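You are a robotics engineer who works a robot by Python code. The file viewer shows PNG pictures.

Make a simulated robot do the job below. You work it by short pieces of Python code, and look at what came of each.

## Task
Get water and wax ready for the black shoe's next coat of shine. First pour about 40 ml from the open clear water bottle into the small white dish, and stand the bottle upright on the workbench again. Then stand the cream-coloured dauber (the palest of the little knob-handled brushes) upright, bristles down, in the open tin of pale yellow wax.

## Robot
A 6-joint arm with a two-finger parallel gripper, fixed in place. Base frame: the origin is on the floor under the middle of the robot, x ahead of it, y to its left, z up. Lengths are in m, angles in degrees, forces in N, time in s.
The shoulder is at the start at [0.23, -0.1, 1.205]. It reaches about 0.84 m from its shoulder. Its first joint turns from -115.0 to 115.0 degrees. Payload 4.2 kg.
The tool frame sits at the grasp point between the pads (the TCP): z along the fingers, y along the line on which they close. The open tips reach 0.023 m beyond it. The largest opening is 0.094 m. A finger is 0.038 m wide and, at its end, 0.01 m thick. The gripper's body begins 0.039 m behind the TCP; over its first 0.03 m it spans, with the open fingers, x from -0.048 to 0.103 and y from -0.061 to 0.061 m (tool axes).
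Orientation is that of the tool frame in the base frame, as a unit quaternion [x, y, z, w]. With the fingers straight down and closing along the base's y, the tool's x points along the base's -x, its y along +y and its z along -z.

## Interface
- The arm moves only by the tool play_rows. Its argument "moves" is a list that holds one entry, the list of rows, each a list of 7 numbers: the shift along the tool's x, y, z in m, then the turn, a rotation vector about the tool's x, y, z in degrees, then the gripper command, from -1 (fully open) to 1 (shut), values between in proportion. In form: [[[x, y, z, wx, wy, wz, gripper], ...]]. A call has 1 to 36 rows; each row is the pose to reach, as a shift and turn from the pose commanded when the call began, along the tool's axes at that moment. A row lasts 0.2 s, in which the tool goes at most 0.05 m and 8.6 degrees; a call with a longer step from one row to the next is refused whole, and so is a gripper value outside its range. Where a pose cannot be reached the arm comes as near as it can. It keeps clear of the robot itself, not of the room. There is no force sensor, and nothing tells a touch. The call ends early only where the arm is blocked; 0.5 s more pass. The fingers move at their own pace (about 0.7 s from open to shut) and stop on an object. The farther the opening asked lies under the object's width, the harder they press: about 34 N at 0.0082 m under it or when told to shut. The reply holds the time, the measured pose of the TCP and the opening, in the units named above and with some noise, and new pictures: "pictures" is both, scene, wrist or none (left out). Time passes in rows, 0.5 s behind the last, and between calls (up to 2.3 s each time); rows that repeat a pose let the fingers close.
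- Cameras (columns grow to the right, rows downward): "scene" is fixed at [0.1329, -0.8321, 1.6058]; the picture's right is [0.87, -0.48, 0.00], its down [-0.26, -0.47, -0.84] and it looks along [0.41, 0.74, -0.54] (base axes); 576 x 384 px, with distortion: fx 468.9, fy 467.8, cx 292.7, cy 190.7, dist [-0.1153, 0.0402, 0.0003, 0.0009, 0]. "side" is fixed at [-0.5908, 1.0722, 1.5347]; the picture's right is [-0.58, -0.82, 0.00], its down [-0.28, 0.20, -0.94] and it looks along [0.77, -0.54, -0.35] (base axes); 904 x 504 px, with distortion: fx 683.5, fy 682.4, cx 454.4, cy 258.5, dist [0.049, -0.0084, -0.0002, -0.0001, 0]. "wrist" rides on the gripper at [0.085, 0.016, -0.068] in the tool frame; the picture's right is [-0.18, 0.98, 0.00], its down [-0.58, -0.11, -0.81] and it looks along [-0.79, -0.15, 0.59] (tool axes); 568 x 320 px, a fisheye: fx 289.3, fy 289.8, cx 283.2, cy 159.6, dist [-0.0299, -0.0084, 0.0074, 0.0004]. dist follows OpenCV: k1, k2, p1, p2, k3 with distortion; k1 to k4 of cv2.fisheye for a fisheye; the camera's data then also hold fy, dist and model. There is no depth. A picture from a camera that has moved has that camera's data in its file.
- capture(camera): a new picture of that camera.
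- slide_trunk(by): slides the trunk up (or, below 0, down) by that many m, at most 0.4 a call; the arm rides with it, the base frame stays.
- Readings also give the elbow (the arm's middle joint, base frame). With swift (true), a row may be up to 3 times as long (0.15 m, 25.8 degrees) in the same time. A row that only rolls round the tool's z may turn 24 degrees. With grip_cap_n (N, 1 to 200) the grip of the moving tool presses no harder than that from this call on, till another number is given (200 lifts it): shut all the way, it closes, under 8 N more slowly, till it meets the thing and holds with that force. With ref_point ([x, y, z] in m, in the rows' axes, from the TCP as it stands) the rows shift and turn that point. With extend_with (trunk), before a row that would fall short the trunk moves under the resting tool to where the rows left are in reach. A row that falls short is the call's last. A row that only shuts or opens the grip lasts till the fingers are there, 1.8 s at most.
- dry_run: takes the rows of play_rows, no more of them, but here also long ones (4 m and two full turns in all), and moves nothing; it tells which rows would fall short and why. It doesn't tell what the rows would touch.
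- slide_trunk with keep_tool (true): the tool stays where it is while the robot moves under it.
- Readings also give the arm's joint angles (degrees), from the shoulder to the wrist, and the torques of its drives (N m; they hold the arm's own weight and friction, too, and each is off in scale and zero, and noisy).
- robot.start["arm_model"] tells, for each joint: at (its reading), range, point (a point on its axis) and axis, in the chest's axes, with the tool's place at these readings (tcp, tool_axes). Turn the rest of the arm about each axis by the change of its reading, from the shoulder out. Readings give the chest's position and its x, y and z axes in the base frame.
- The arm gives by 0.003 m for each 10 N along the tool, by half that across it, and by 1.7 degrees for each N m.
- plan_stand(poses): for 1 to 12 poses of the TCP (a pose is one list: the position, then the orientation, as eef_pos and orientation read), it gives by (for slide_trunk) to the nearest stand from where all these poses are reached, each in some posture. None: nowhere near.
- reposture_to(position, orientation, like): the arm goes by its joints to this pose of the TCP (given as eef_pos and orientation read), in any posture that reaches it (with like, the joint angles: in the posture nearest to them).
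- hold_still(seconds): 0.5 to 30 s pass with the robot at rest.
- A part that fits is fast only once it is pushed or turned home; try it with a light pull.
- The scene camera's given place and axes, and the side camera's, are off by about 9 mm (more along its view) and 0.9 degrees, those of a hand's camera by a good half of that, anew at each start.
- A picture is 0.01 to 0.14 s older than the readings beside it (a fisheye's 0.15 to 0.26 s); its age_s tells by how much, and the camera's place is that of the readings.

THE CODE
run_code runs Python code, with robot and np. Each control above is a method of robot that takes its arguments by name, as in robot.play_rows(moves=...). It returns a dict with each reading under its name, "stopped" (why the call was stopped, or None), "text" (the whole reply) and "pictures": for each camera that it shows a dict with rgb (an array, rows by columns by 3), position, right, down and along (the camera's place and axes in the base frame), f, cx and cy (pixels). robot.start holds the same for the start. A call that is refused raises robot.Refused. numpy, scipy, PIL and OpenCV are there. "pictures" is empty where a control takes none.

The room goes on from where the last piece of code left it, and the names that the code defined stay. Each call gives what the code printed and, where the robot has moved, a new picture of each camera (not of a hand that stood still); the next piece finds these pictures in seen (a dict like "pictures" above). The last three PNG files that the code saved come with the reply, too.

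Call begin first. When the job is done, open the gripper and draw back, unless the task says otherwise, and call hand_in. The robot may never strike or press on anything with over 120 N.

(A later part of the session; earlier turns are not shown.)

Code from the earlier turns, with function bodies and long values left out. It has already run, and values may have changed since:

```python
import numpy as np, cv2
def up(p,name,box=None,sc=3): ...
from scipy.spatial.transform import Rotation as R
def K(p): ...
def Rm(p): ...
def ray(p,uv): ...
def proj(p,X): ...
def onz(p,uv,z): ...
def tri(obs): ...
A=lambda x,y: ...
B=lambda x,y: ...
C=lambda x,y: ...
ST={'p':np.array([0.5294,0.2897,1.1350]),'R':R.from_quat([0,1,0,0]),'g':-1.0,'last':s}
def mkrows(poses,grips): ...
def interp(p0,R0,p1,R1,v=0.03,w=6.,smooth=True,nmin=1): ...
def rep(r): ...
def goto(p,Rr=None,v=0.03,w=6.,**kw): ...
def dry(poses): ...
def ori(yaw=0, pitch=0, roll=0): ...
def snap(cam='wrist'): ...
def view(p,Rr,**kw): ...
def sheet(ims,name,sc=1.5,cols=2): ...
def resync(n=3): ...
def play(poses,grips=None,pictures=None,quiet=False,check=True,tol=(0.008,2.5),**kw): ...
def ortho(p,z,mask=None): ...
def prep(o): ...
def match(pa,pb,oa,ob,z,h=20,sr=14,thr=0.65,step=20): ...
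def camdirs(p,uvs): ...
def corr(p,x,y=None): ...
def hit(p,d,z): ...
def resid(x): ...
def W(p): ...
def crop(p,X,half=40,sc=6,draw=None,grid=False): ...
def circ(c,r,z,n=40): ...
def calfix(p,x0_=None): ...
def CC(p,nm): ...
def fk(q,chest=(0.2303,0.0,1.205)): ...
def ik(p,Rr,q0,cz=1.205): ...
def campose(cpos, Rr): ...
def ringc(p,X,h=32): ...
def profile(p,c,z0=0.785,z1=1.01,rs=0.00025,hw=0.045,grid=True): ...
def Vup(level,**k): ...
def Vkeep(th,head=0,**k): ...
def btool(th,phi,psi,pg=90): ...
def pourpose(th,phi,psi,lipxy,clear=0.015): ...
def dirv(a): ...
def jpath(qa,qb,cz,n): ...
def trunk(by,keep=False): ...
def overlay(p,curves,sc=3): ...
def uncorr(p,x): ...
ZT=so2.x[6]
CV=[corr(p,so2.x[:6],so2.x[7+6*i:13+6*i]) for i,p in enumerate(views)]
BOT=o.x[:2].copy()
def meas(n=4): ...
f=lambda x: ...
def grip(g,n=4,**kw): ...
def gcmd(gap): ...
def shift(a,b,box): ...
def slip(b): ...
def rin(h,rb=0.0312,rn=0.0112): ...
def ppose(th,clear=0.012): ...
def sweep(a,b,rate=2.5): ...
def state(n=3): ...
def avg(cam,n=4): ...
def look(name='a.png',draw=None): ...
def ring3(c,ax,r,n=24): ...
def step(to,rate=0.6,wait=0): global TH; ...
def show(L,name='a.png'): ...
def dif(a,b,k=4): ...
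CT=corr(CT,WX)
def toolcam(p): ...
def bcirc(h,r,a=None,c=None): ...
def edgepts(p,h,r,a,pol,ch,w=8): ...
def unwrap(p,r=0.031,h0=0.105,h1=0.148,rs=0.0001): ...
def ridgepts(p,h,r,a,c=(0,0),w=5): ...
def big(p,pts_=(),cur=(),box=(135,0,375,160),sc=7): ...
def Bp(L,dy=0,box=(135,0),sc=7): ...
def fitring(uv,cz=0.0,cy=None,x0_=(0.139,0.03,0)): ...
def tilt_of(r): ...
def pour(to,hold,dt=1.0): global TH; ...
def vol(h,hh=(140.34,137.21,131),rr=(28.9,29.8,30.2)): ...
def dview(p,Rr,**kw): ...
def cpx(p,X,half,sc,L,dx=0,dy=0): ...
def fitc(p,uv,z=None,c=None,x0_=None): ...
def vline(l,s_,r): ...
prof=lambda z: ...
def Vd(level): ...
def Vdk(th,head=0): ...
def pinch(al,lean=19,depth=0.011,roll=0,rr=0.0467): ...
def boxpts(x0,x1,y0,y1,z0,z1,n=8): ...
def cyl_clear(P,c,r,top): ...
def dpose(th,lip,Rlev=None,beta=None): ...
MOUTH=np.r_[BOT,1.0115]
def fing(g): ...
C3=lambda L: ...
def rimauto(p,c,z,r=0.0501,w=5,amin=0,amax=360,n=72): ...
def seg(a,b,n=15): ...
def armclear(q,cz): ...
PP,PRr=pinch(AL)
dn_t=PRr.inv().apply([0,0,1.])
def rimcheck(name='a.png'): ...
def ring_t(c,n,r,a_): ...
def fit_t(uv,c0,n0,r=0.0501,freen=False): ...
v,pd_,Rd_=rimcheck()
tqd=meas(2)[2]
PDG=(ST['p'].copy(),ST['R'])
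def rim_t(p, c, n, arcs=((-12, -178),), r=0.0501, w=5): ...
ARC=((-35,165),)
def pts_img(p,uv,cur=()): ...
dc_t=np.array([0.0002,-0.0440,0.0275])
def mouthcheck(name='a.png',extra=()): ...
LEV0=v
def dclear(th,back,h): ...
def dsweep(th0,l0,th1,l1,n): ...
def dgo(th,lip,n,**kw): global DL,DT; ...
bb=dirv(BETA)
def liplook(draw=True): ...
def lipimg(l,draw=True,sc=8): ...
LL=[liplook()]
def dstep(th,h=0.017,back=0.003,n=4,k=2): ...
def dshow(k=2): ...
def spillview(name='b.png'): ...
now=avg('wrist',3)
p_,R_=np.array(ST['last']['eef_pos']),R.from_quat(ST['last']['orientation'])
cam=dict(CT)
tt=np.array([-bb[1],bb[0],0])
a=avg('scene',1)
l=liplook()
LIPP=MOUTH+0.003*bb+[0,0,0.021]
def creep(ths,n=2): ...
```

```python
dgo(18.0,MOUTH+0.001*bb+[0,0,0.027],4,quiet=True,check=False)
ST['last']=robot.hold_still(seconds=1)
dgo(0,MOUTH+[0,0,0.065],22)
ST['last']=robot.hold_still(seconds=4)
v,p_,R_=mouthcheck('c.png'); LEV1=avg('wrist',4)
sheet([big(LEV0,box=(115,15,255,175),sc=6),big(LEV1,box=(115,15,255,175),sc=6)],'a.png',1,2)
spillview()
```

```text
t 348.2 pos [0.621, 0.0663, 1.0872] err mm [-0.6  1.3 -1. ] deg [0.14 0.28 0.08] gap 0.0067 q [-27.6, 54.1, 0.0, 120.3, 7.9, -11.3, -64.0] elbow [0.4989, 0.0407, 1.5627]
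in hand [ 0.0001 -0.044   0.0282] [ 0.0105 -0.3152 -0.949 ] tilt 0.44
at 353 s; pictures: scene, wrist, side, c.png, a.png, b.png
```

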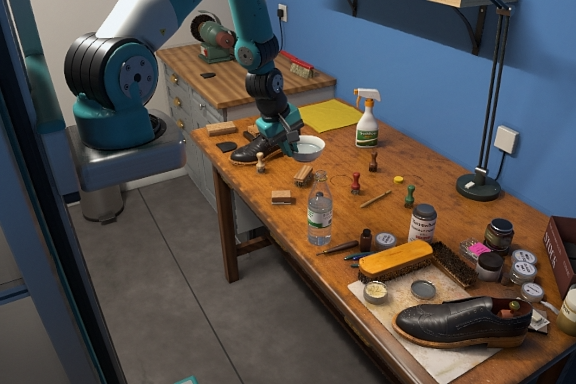

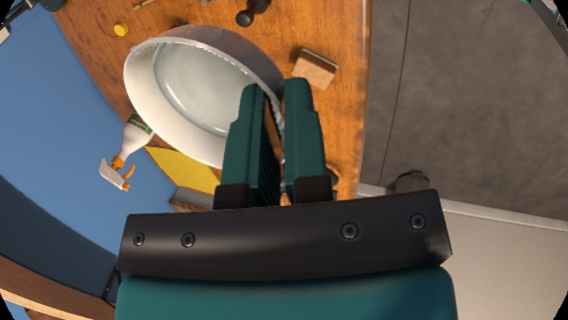

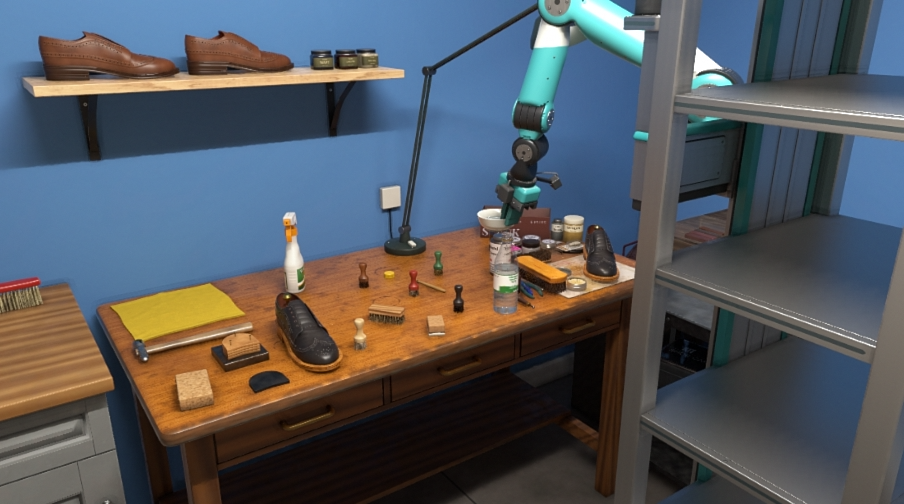

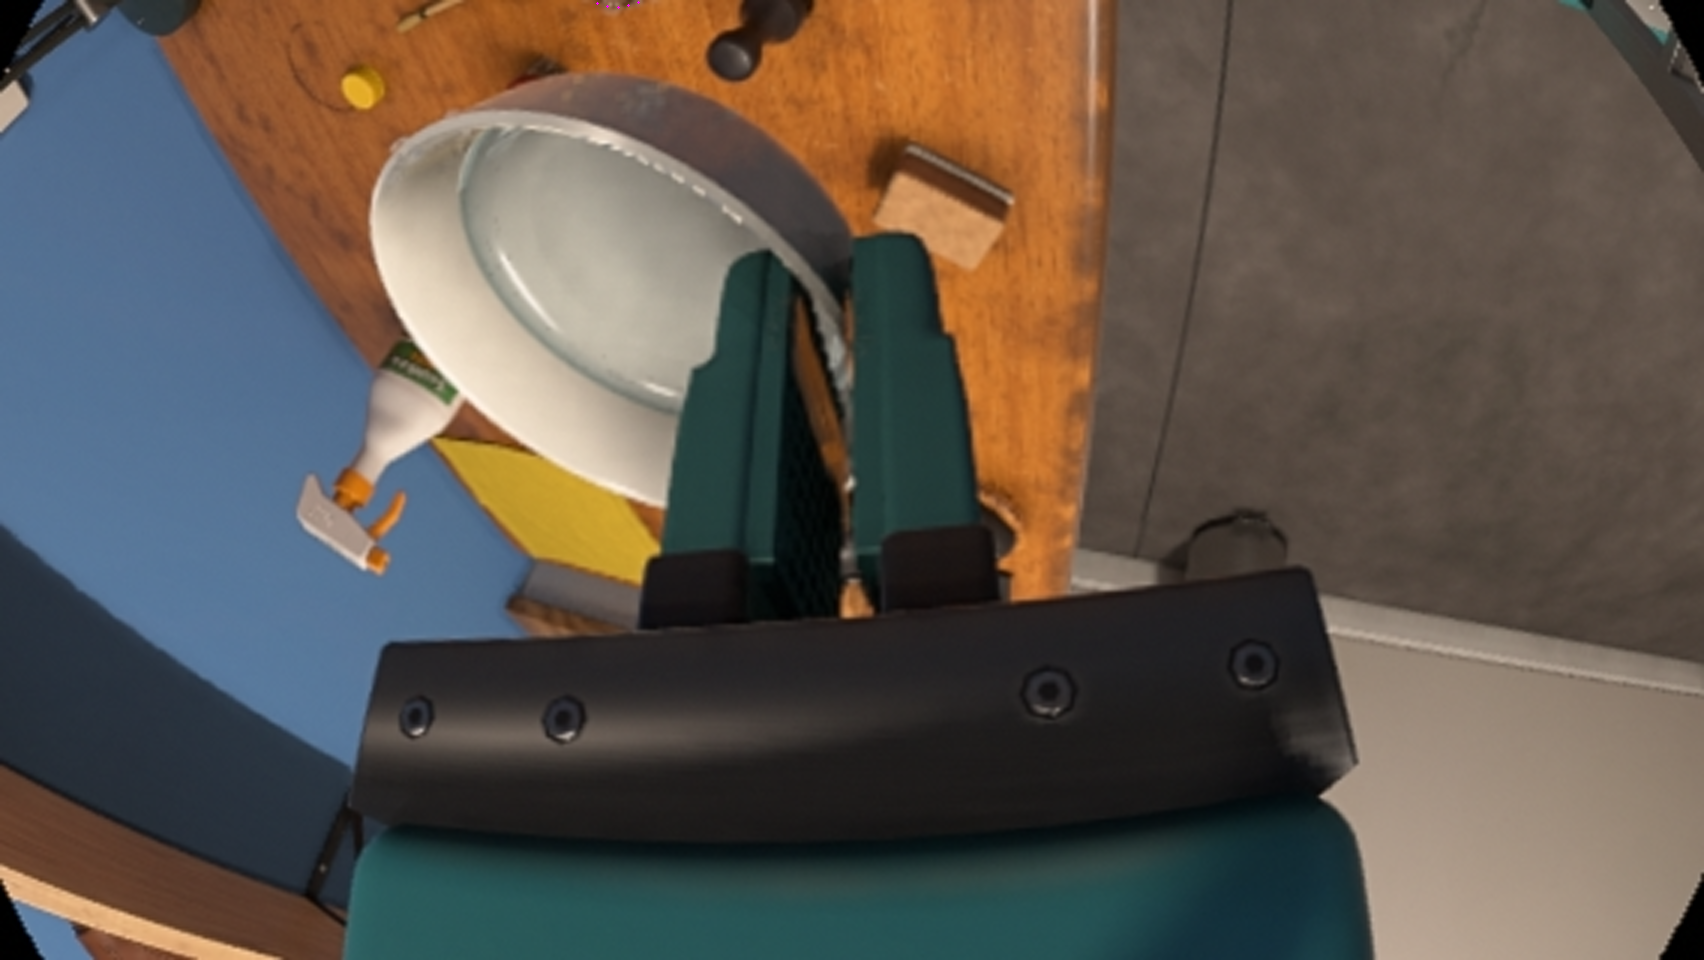

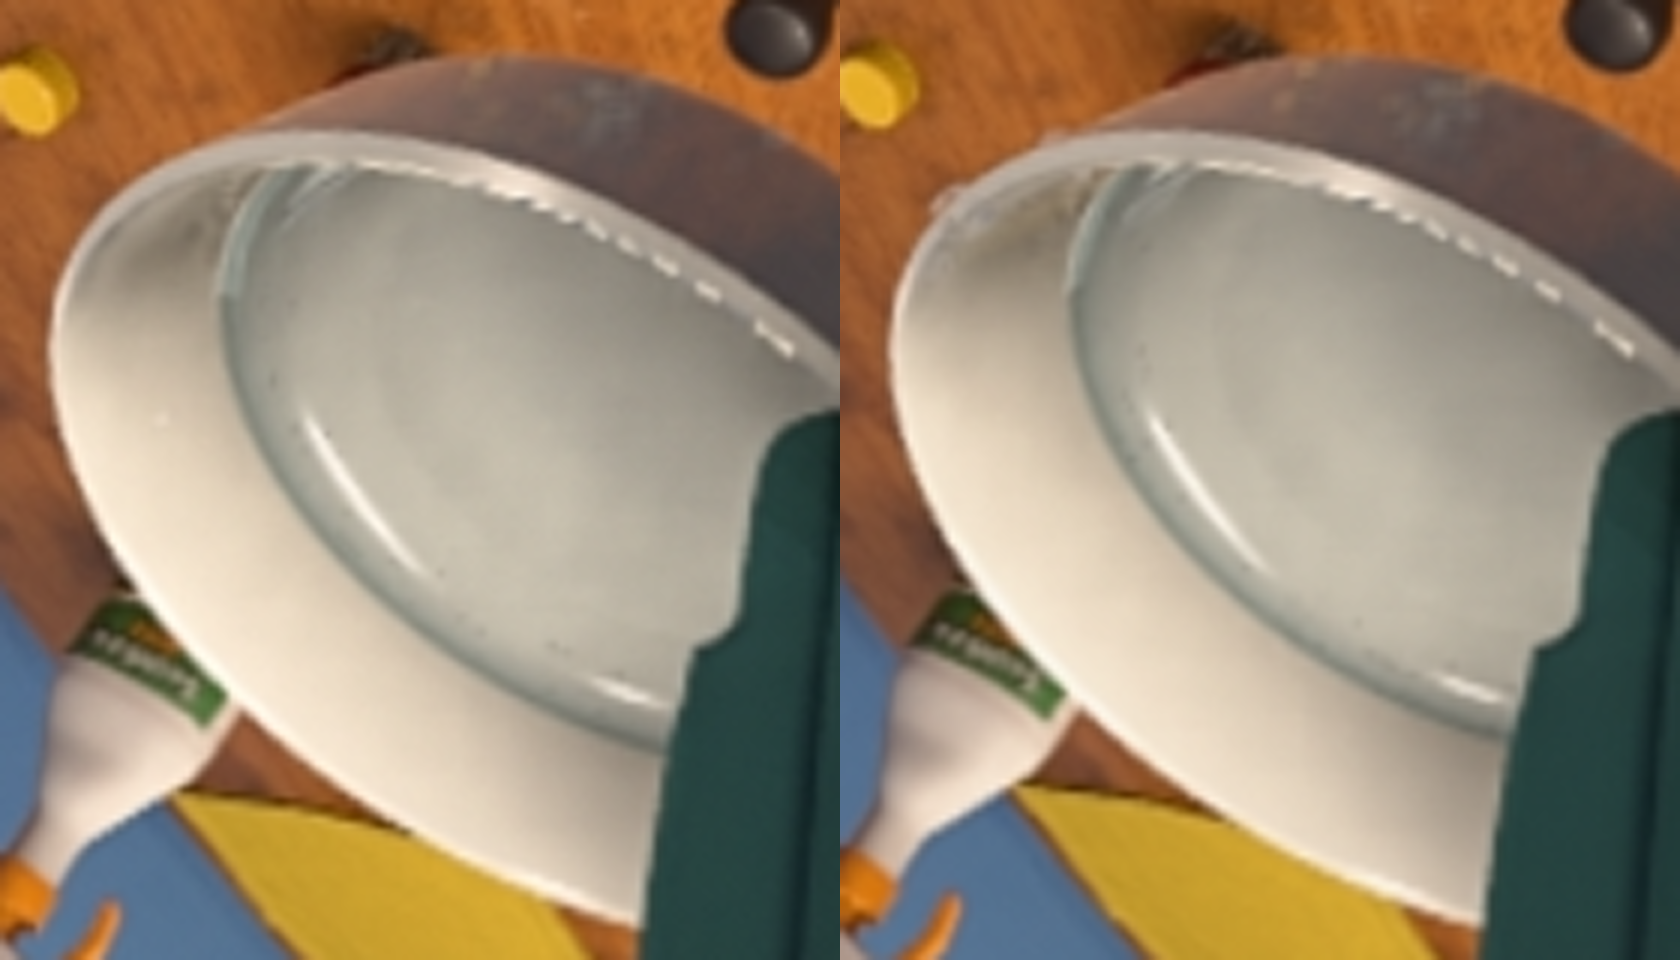

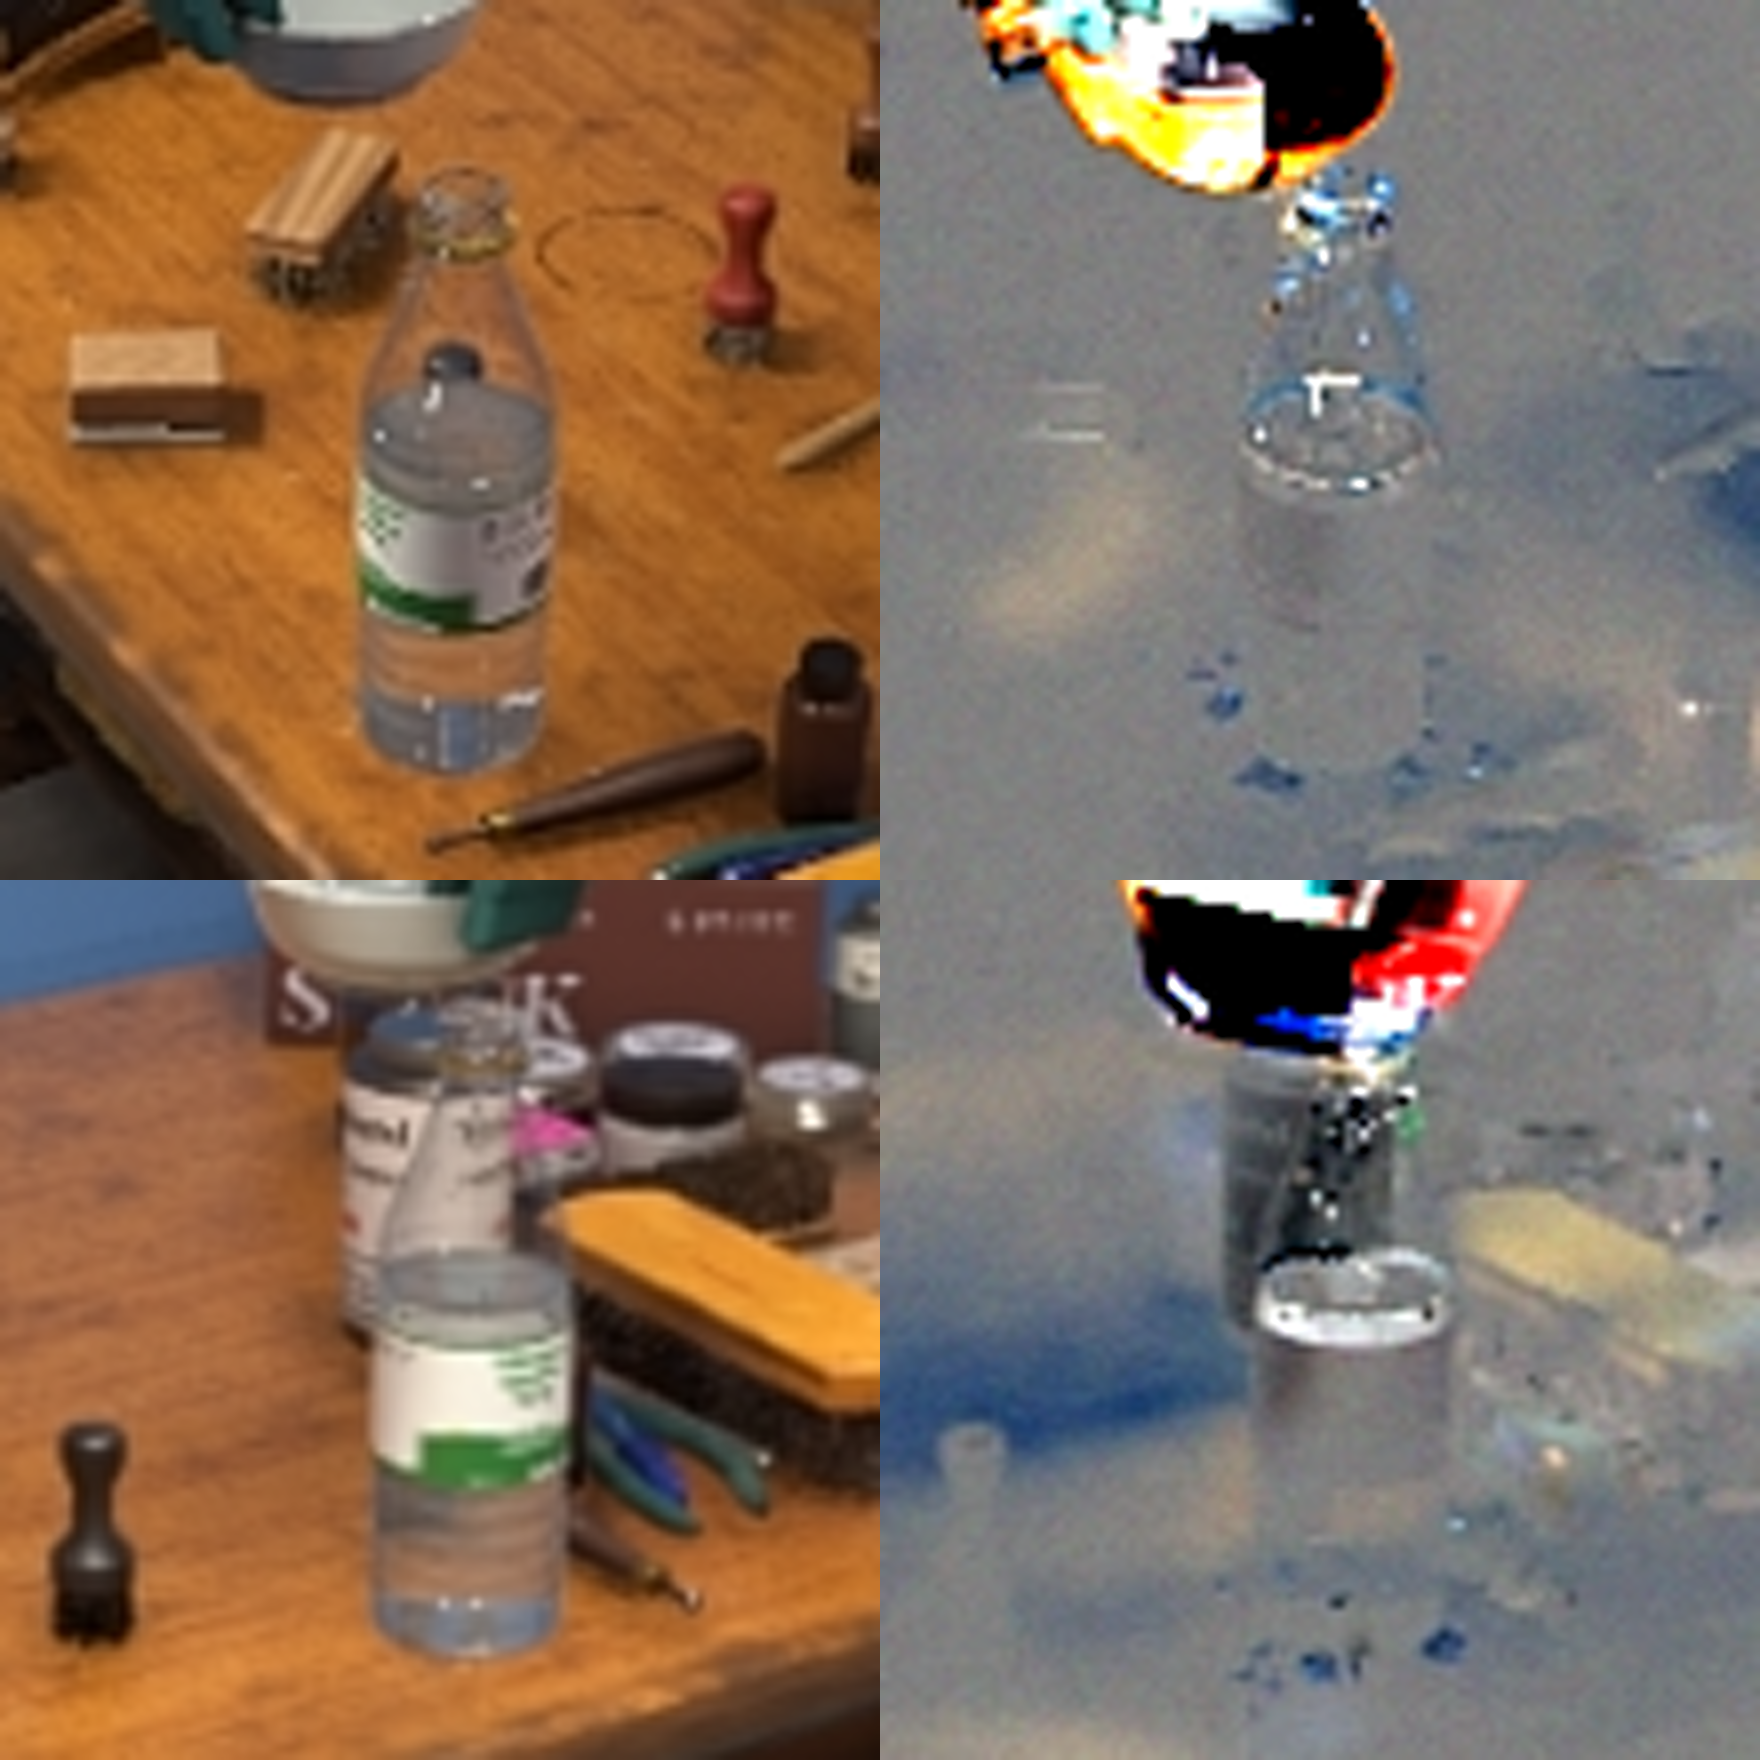

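```python
def wedge(p):
    c,n,e=fit_t(rim_t(p,dc_t,dn_t,ARC),dc_t,dn_t)
    Rr=R.from_quat(p['r']['orientation']); up=Rr.inv().apply([0,0,1.])
    g=cv2.GaussianBlur(p['f32'][...,0].astype(np.float32),(0,0),0.6); a_=np.radians(np.linspace(75,175,40)); zs=np.arange(0.812,0.828,0.0001); out=[]
    V=[]
    for z in zs:
        uv=proj(CT,ring_t(c+dn_t*(z-0.8354),dn_t,prof(z),a_)).astype(np.float32); V.append(cv2.remap(g,uv[None,:,0],uv[None,:,1],cv2.INTER_CUBIC)[0])
    V=np.array(V); d=V[8:]-V[:-8]; ze=zs[d.argmax(0)+4]
    rad=ring_t(np.zeros(3),dn_t,0.041,a_); corr_=(rad@up)
    return ze,corr_
z0,c0=wedge(LEV0); z1,c1=wedge(LEV1)
print(np.median(z0),np.median(z1),np.median(z0+c0),np.median(z1+c1)); print(np.round((z0-z1)*1e3,1)[::3], np.round((c0-c1)*1e3,2)[::6])
dz=np.median(z0-z1); print('drop mm',dz*1e3,'ml',dz*np.pi*0.0409**2*1e6)
```

```text
0.8194999999999992 0.8184499999999993 0.8191076841720285 0.818343069260558
[ 0.9  0.9  6.   1.   1.   0.9  1.   1.1  1.   0.9  1.1  0.4  1.  -3.9] [-0.13 -0.19 -0.23 -0.25 -0.26 -0.24 -0.21]
drop mm 0.9999999999998899 ml 5.255287606850962
at 353 s; pictures: none, as the robot has not moved
```

```python
goto(PDG[0]+[0,0,0.243],PRr,v=0.010)
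trunk(-0.18)
goto(PDG[0]+[0,0,0.005],PRr,v=0.008)
p_,R_,tq=meas(2); print(p_-pd_,np.degrees((R_*Rd_.inv()).as_rotvec()),tq,tqd)
```

```text
t 361.7 pos [0.8684, 0.0089, 1.0899] err mm [-0.7 -0.9 -0.6] deg [ 0.08  0.02 -0.01] gap 0.0066 q [-10.9, 73.3, 0.0, 61.4, 3.2, 26.4, -83.0] elbow [0.5722, -0.0349, 1.4512]
t 364.3 pos [0.8692, 0.0091, 0.9104] err mm [ 0.1 -0.7 -0.1] deg [-0.01 -0.2   0.05] gap 0.0066 q [-10.9, 73.1, 0.0, 61.7, 3.2, 26.3, -83.0] elbow [0.5697, -0.0337, 1.2698]
None [0.2295, -0.0003, 1.2043] [-0.8, 0.19]
t 366.9 pos [0.8705, 0.0108, 0.8539] err mm [1.4 1.  1.4] deg [-0.   -0.06 -0.03] gap 0.0066 q [-10.9, 81.6, 0.0, 54.8, 3.2, 24.7, -82.9] elbow [0.576, -0.0344, 1.2192]
[0.0006 0.0012 0.0053] [ 0.0736 -0.4119  0.0936] [ -1.375 -23.17    1.63   -9.405   0.29   -0.415  -0.03 ] [ -1.24  -22.25    1.71   -8.86    0.315  -0.32   -0.035]
at 368 s; pictures: scene, wrist, side
```

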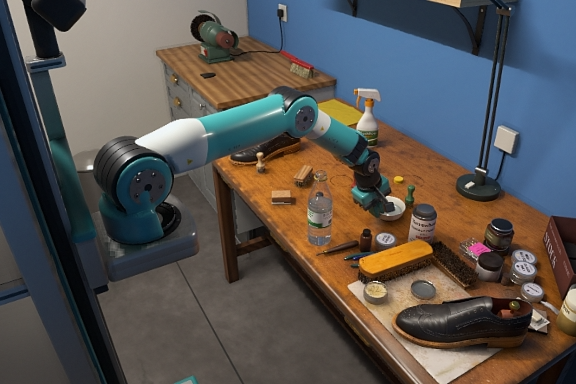

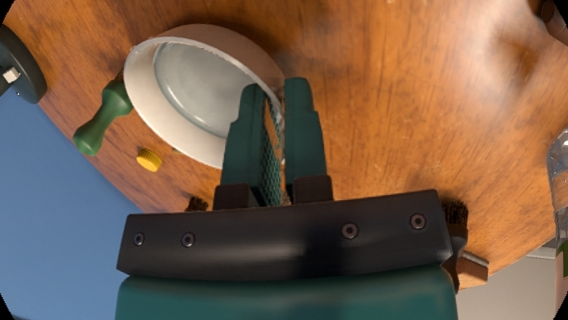

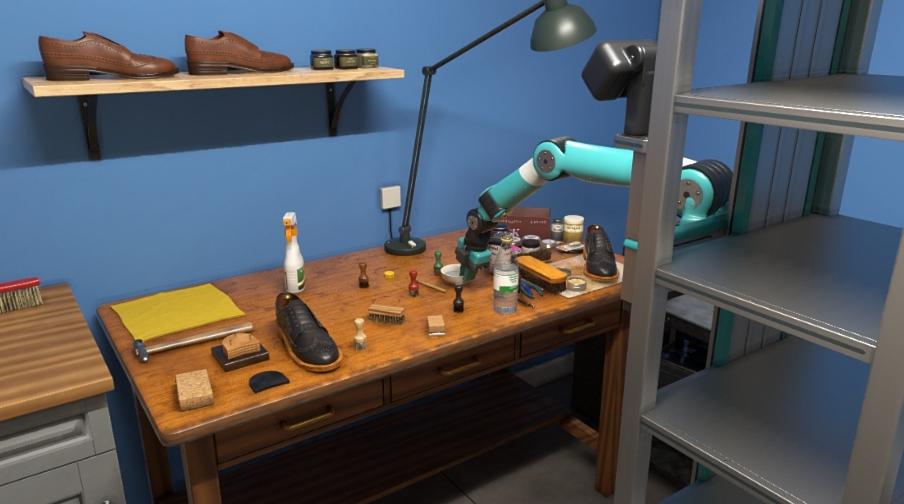

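```python
goto(PDG[0]+[0,0,0.001],PRr,v=0.002,quiet=True)
for k in range(7):
    p_,R_,tq=meas(2); print(p_-pd_,tq)
    if tq[3]>-9.0 and tq[1]>-22.6: break
    goto(ST['p']+[0,0,-0.0006],PRr,v=0.002,quiet=True)
else: raise RuntimeError('no touch')
gs=[gcmd(g) for g in (0.004,0.007,0.010,0.014,0.019,0.024,0.024,0.024)]
play([(ST['p'],ST['R'])]*len(gs),gs,check=False)
goto(ST['p']-PRr.apply([0,0,0.06]),PRr,v=0.01)
v,p_,R_=rimcheck()
```

```text
[0.0005 0.0007 0.0005] [ -1.285 -23.215   1.72   -9.33    0.315  -0.42   -0.04 ]
[-0.0017 -0.0002 -0.0004] [ -1.125 -22.46    1.72   -9.02    0.32   -0.405  -0.045]
[-0.0004  0.0008 -0.0004] [ -0.945 -22.1     1.67   -8.38    0.445  -0.21   -0.035]
t 374.7 pos [0.8684, 0.0106, 0.847] err mm [-0.7  0.8 -0.3] deg [-0.05 -0.14 -0.2 ] gap 0.0237 q [-10.9, 82.3, 0.0, 54.3, 3.1, 24.4, -82.9] elbow [0.5755, -0.0349, 1.2126]
t 377.1 pos [0.8481, 0.0093, 0.9029] err mm [-1.5  0.2 -1.1] deg [ 0.03 -0.22 -0.19] gap 0.0237 q [-11.3, 71.0, 0.0, 68.7, 3.2, 21.4, -82.4] elbow [0.565, -0.0349, 1.2861]
at 378 s; pictures: scene, wrist, side, a.png
```

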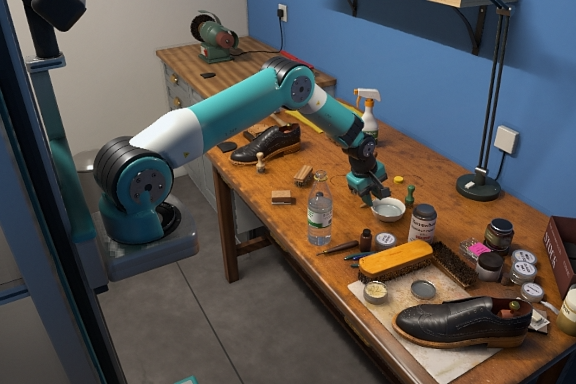

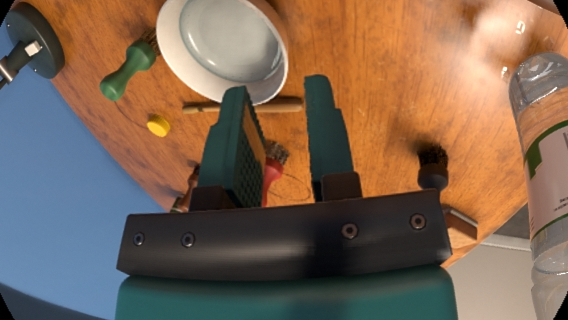

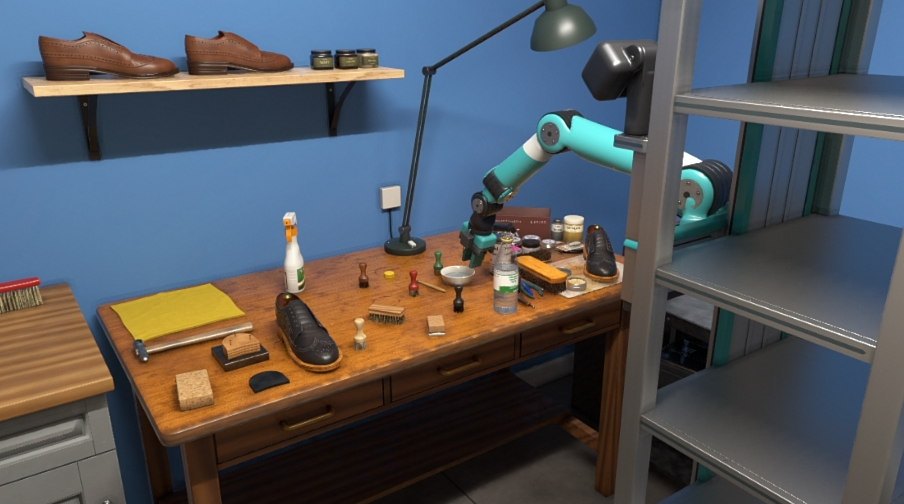

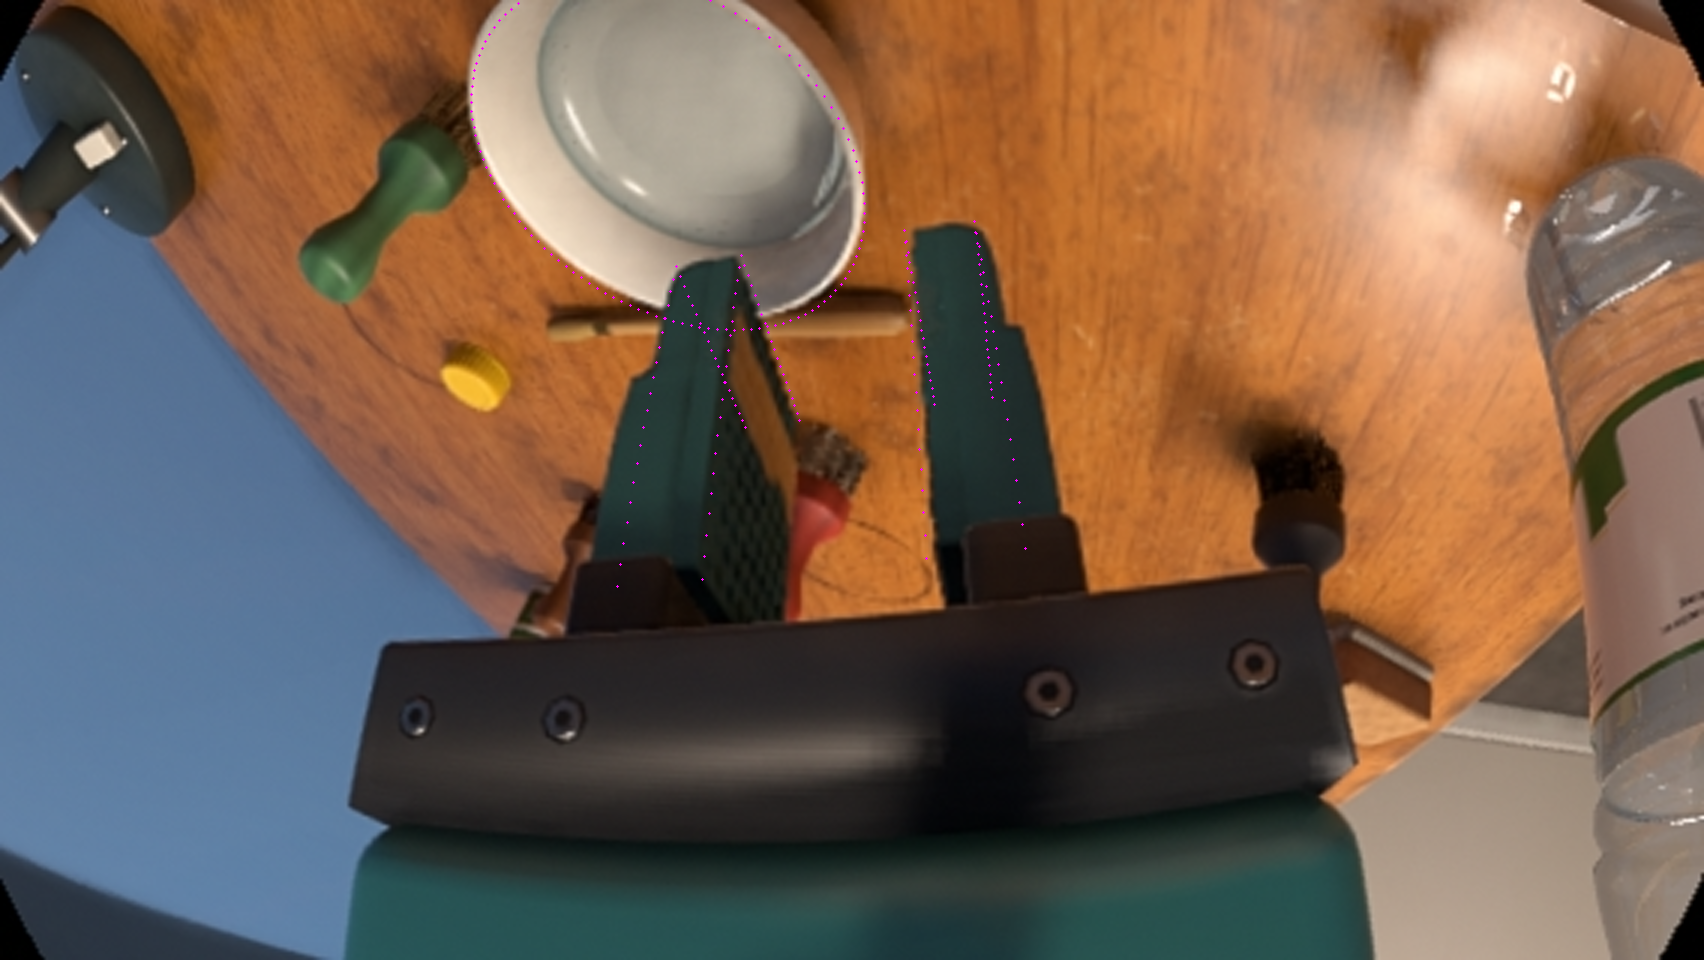

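```python
goto([0.835,0.01,1.06],PRr,v=0.025)
grip(-1,3,grip_cap_n=200)
goto([0.72,0.0,1.12],ori(10,0))
goto([0.585,-0.02,1.08],ori(15,20))
BW=[]
Rr=ori(25,45); BW.append(dview(campose([0.51,-0.035,0.975],Rr),Rr))
Rr=ori(25,42); BW.append(dview(campose([0.51,-0.035,0.93],Rr),Rr))
Rr=ori(25,25); BW.append(dview(campose([0.50,-0.04,0.925],Rr),Rr))
sheet([profile(p,BOT,0.895,0.955,0.000125,0.038) for p in (CV[10],CV[11],BW[0],BW[1])],'a.png',1.4,2)
sheet([overlay(BW[2],[])],'b.png',1,1)
```

```text
t 380.5 pos [0.8358, 0.0093, 1.0605] err mm [ 0.8 -0.7  0.5] deg [-0.05 -0.14 -0.2 ] gap 0.0237 q [-11.7, 51.1, 0.0, 78.4, 3.7, 31.6, -82.8] elbow [0.518, -0.0401, 1.3959]
t 381.7 pos [0.836, 0.0093, 1.0603] err mm [ 1.  -0.7  0.3] deg [-0.05 -0.14 -0.2 ] gap 0.0936 q [-11.7, 51.1, 0.0, 78.3, 3.7, 31.7, -82.8] elbow [0.518, -0.0401, 1.3959]
t 386.3 pos [0.7209, -0.0002, 1.1211] err mm [ 0.9 -0.2  1.1] deg [-0.13  0.22 -0.02] gap 0.0936 q [-11.5, 36.4, 0.0, 92.5, 0.0, 51.2, 1.5] elbow [0.4642, -0.0545, 1.4661]
t 388.3 pos [0.5852, -0.0207, 1.0807] err mm [ 0.2 -0.7  0.7] deg [0.09 0.38 0.08] gap 0.0936 q [-11.5, 19.8, 0.0, 137.9, -1.3, 2.6, -3.2] elbow [0.3802, -0.0741, 1.5248]
t 390.2 pos [0.6139, -0.0056, 0.9859] err mm [-0.9 -1.8 -1.1] deg [ 0.02 -0.04  0.01] gap 0.0936 q [-2.2, 46.6, 0.0, 141.5, -24.3, -48.2, -35.1] elbow [0.508, -0.089, 1.4166]
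t 391.7 pos [0.6168, -0.0034, 0.9372] err mm [1.6 0.2 0.9] deg [-0.02  0.01 -0.15] gap 0.0936 q [-3.8, 55.2, 0.0, 136.7, -22.1, -49.9, -33.3] elbow [0.5359, -0.0809, 1.3747]
t 393.5 pos [0.6025, -0.0101, 0.8992] err mm [-0.1 -0.3 -0.1] deg [-0.14  0.12  0.07] gap 0.0936 q [-9.1, 55.6, 0.0, 131.0, -7.6, -30.4, -18.4] elbow [0.5364, -0.0509, 1.3716]
dist 0.19687921403262493 camz 0.9741848433998903
dist 0.19947591646214155 camz 0.934783274821298
dist 0.20097978558025437 camz 0.9735407264975267
dist 0.19925675877972945 camz 0.9289141916540922
at 394 s; pictures: scene, wrist, side, a.png, b.png
```

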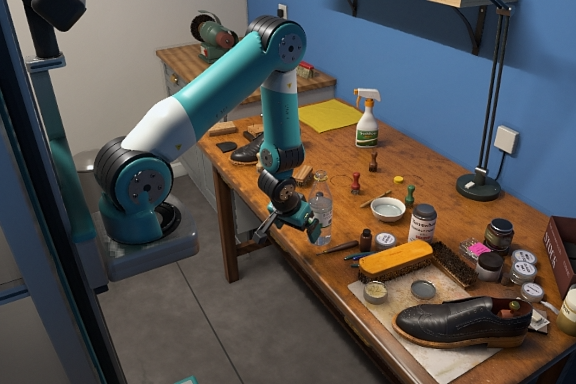

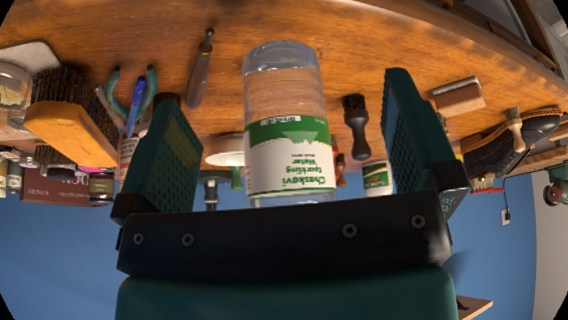

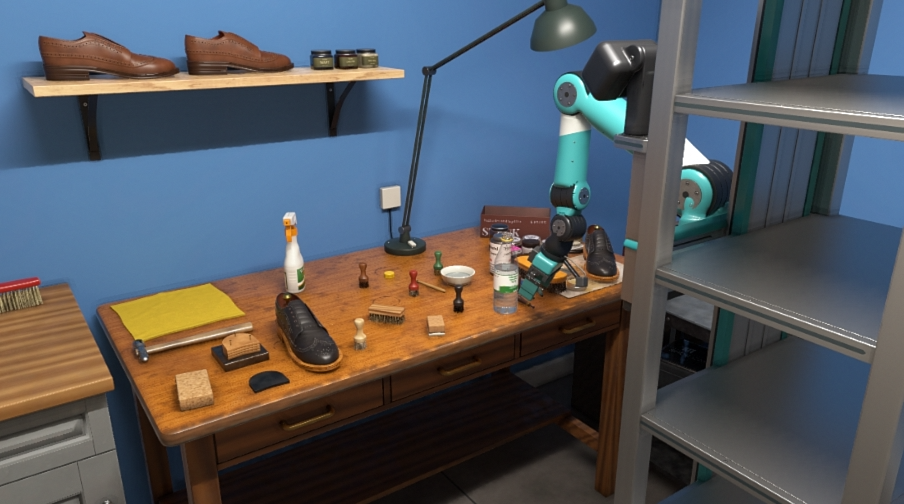

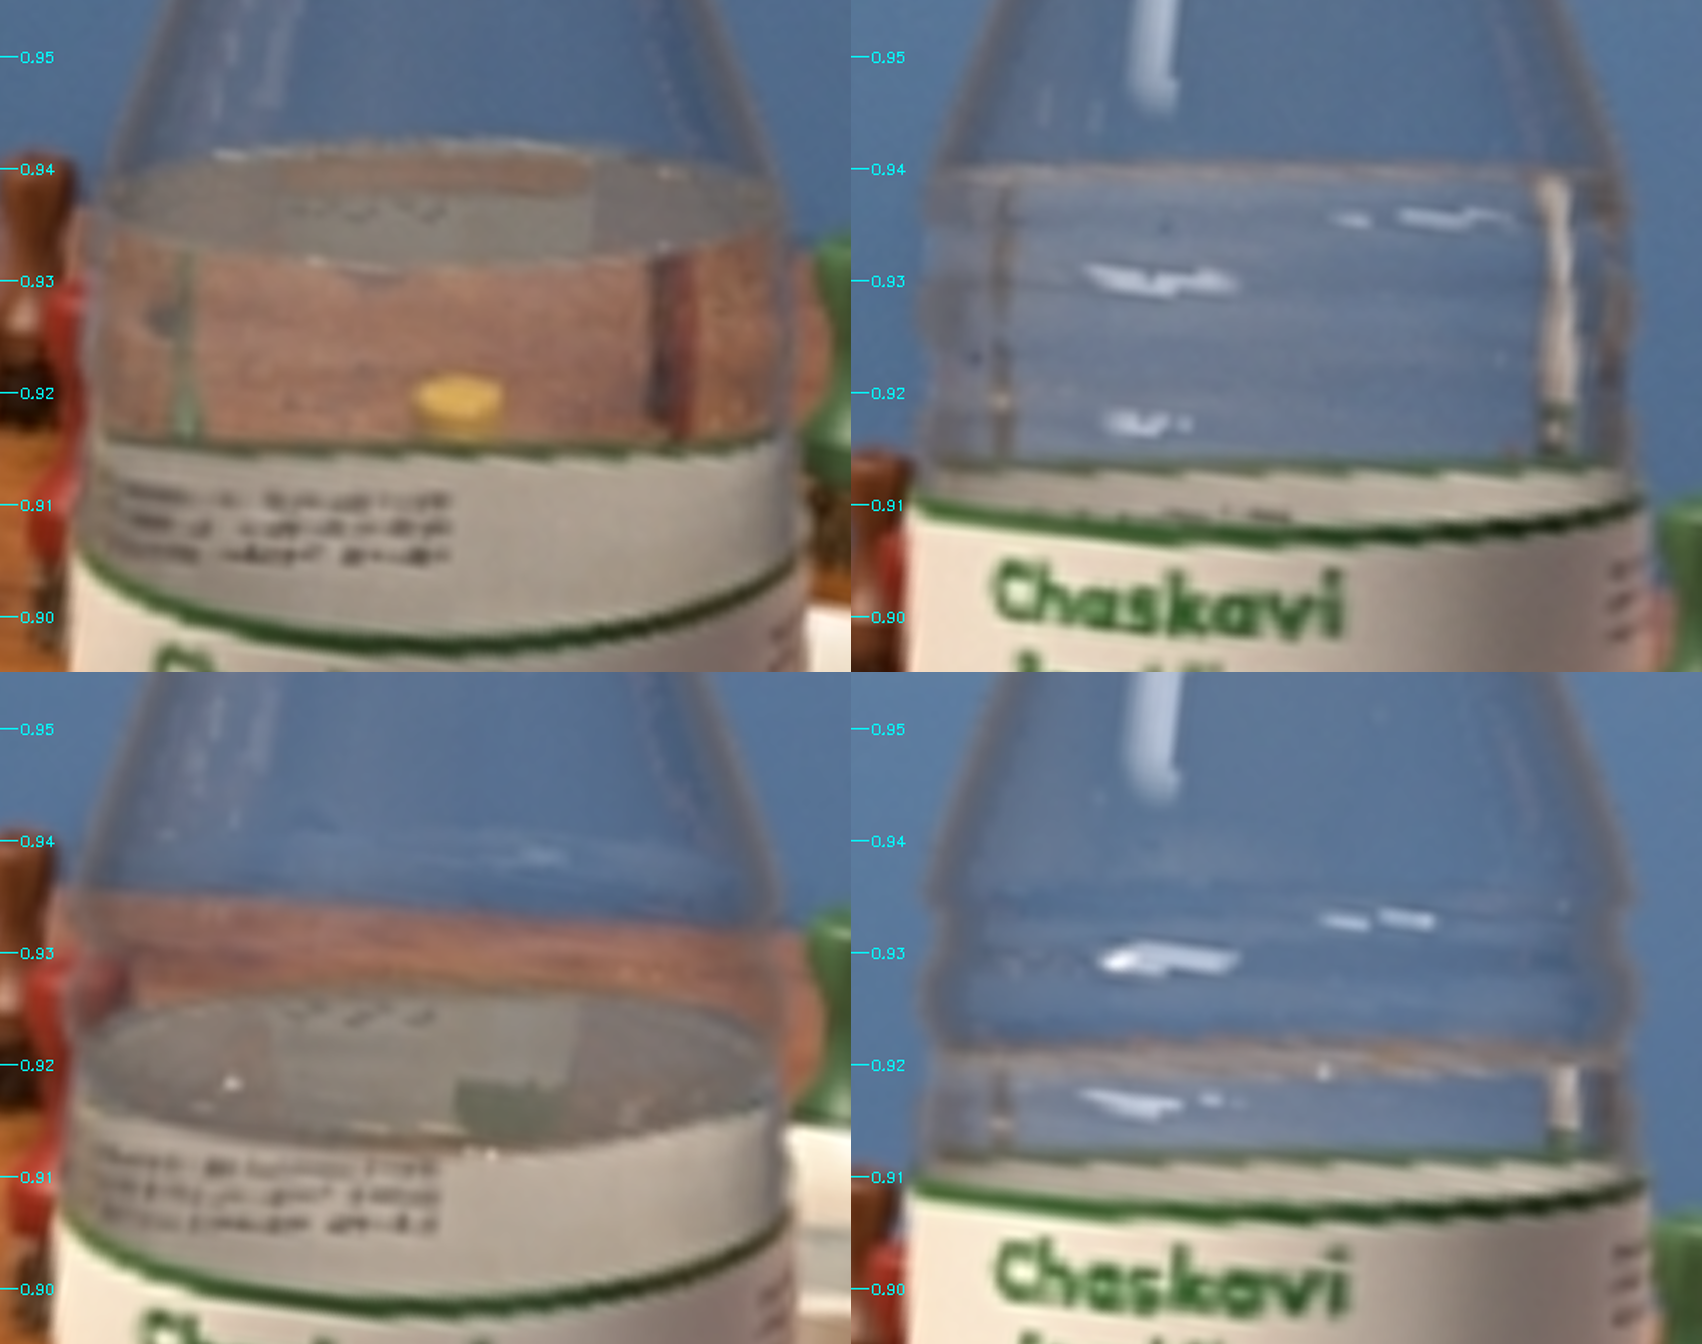

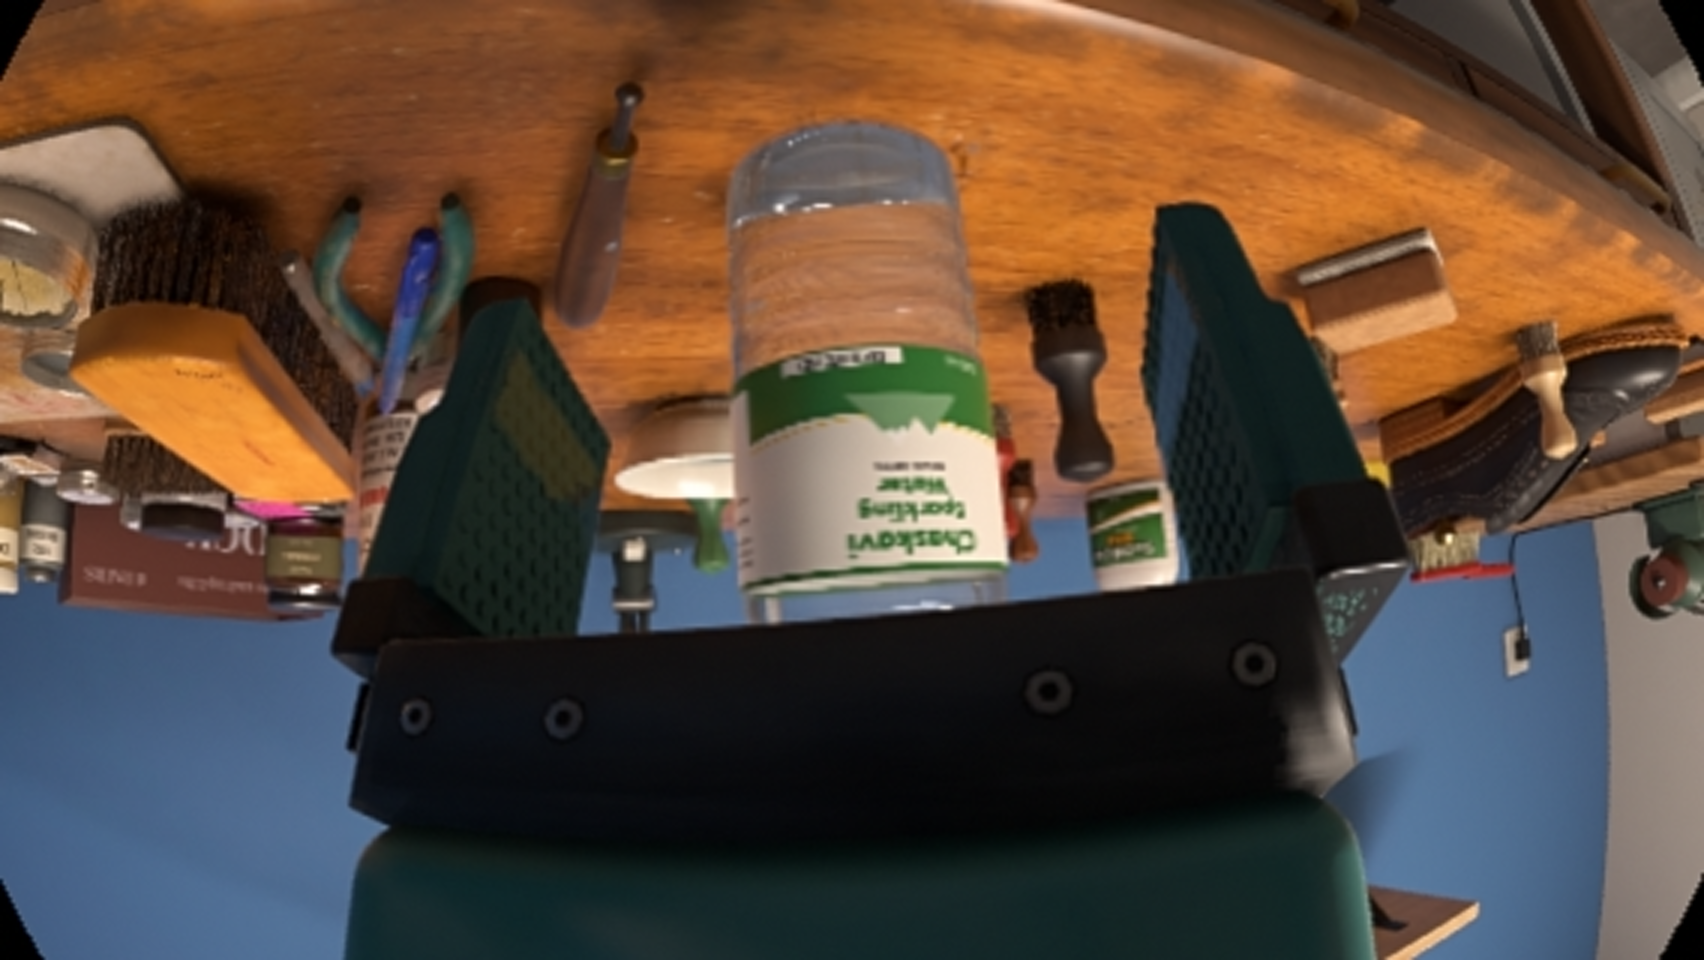

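```python
goto([0.58,-0.01,0.96],ori(15,10))
SV=[]
SV.append(dview([0.60,-0.05,0.93],ori(30,0)))
goto([0.585,0.02,0.96],ori(0,0))
SV.append(dview([0.60,0.10,0.93],ori(-30,0)))
def topv(p,c,h=0.1,rs=0.00025):
    xx_,yy_=np.meshgrid(np.arange(c[0]+h,c[0]-h,-rs),np.arange(c[1]+h,c[1]-h,-rs),indexing='ij')
    uv=proj(p,np.stack([xx_,yy_,0*xx_+ZT],-1).reshape(-1,3)).astype(np.float32).reshape(xx_.shape+(2,))
    return cv2.remap(p['rgb'],uv[...,0],uv[...,1],cv2.INTER_CUBIC)
sheet([topv(p,[0.69,0.03]) for p in (SV[0],SV[1],BW[2],CV[12])],'a.png',1,2)
```

```text
t 395.3 pos [0.5812, -0.0102, 0.9598] err mm [ 1.2 -0.2 -0.2] deg [-0.05  0.04 -0.01] gap 0.0936 q [-14.3, 42.3, 0.0, 131.7, 0.0, -4.0, -0.7] elbow [0.4831, -0.0369, 1.4343]
t 396.7 pos [0.5988, -0.0505, 0.9297] err mm [-1.2 -0.5 -0.3] deg [0.16 0.28 0.13] gap 0.0936 q [-7.6, 49.0, 0.0, 121.7, -0.2, 9.6, -22.5] elbow [0.5138, -0.0629, 1.4065]
t 399.3 pos [0.5849, 0.0199, 0.961] err mm [-0.1 -0.1  1. ] deg [-0.11  0.    0.23] gap 0.0936 q [-18.7, 43.8, 0.0, 123.0, 0.1, 13.2, 18.6] elbow [0.4856, -0.013, 1.4287]
t 401.4 pos [0.6005, 0.0997, 0.9311] err mm [ 0.5 -0.3  1.1] deg [-0.11  0.03 -0.02] gap 0.0936 q [-28.4, 51.4, 0.0, 111.8, 0.0, 17.0, 58.4] elbow [0.4911, 0.0441, 1.3928]
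at 402 s; pictures: scene, wrist, side, a.png
```

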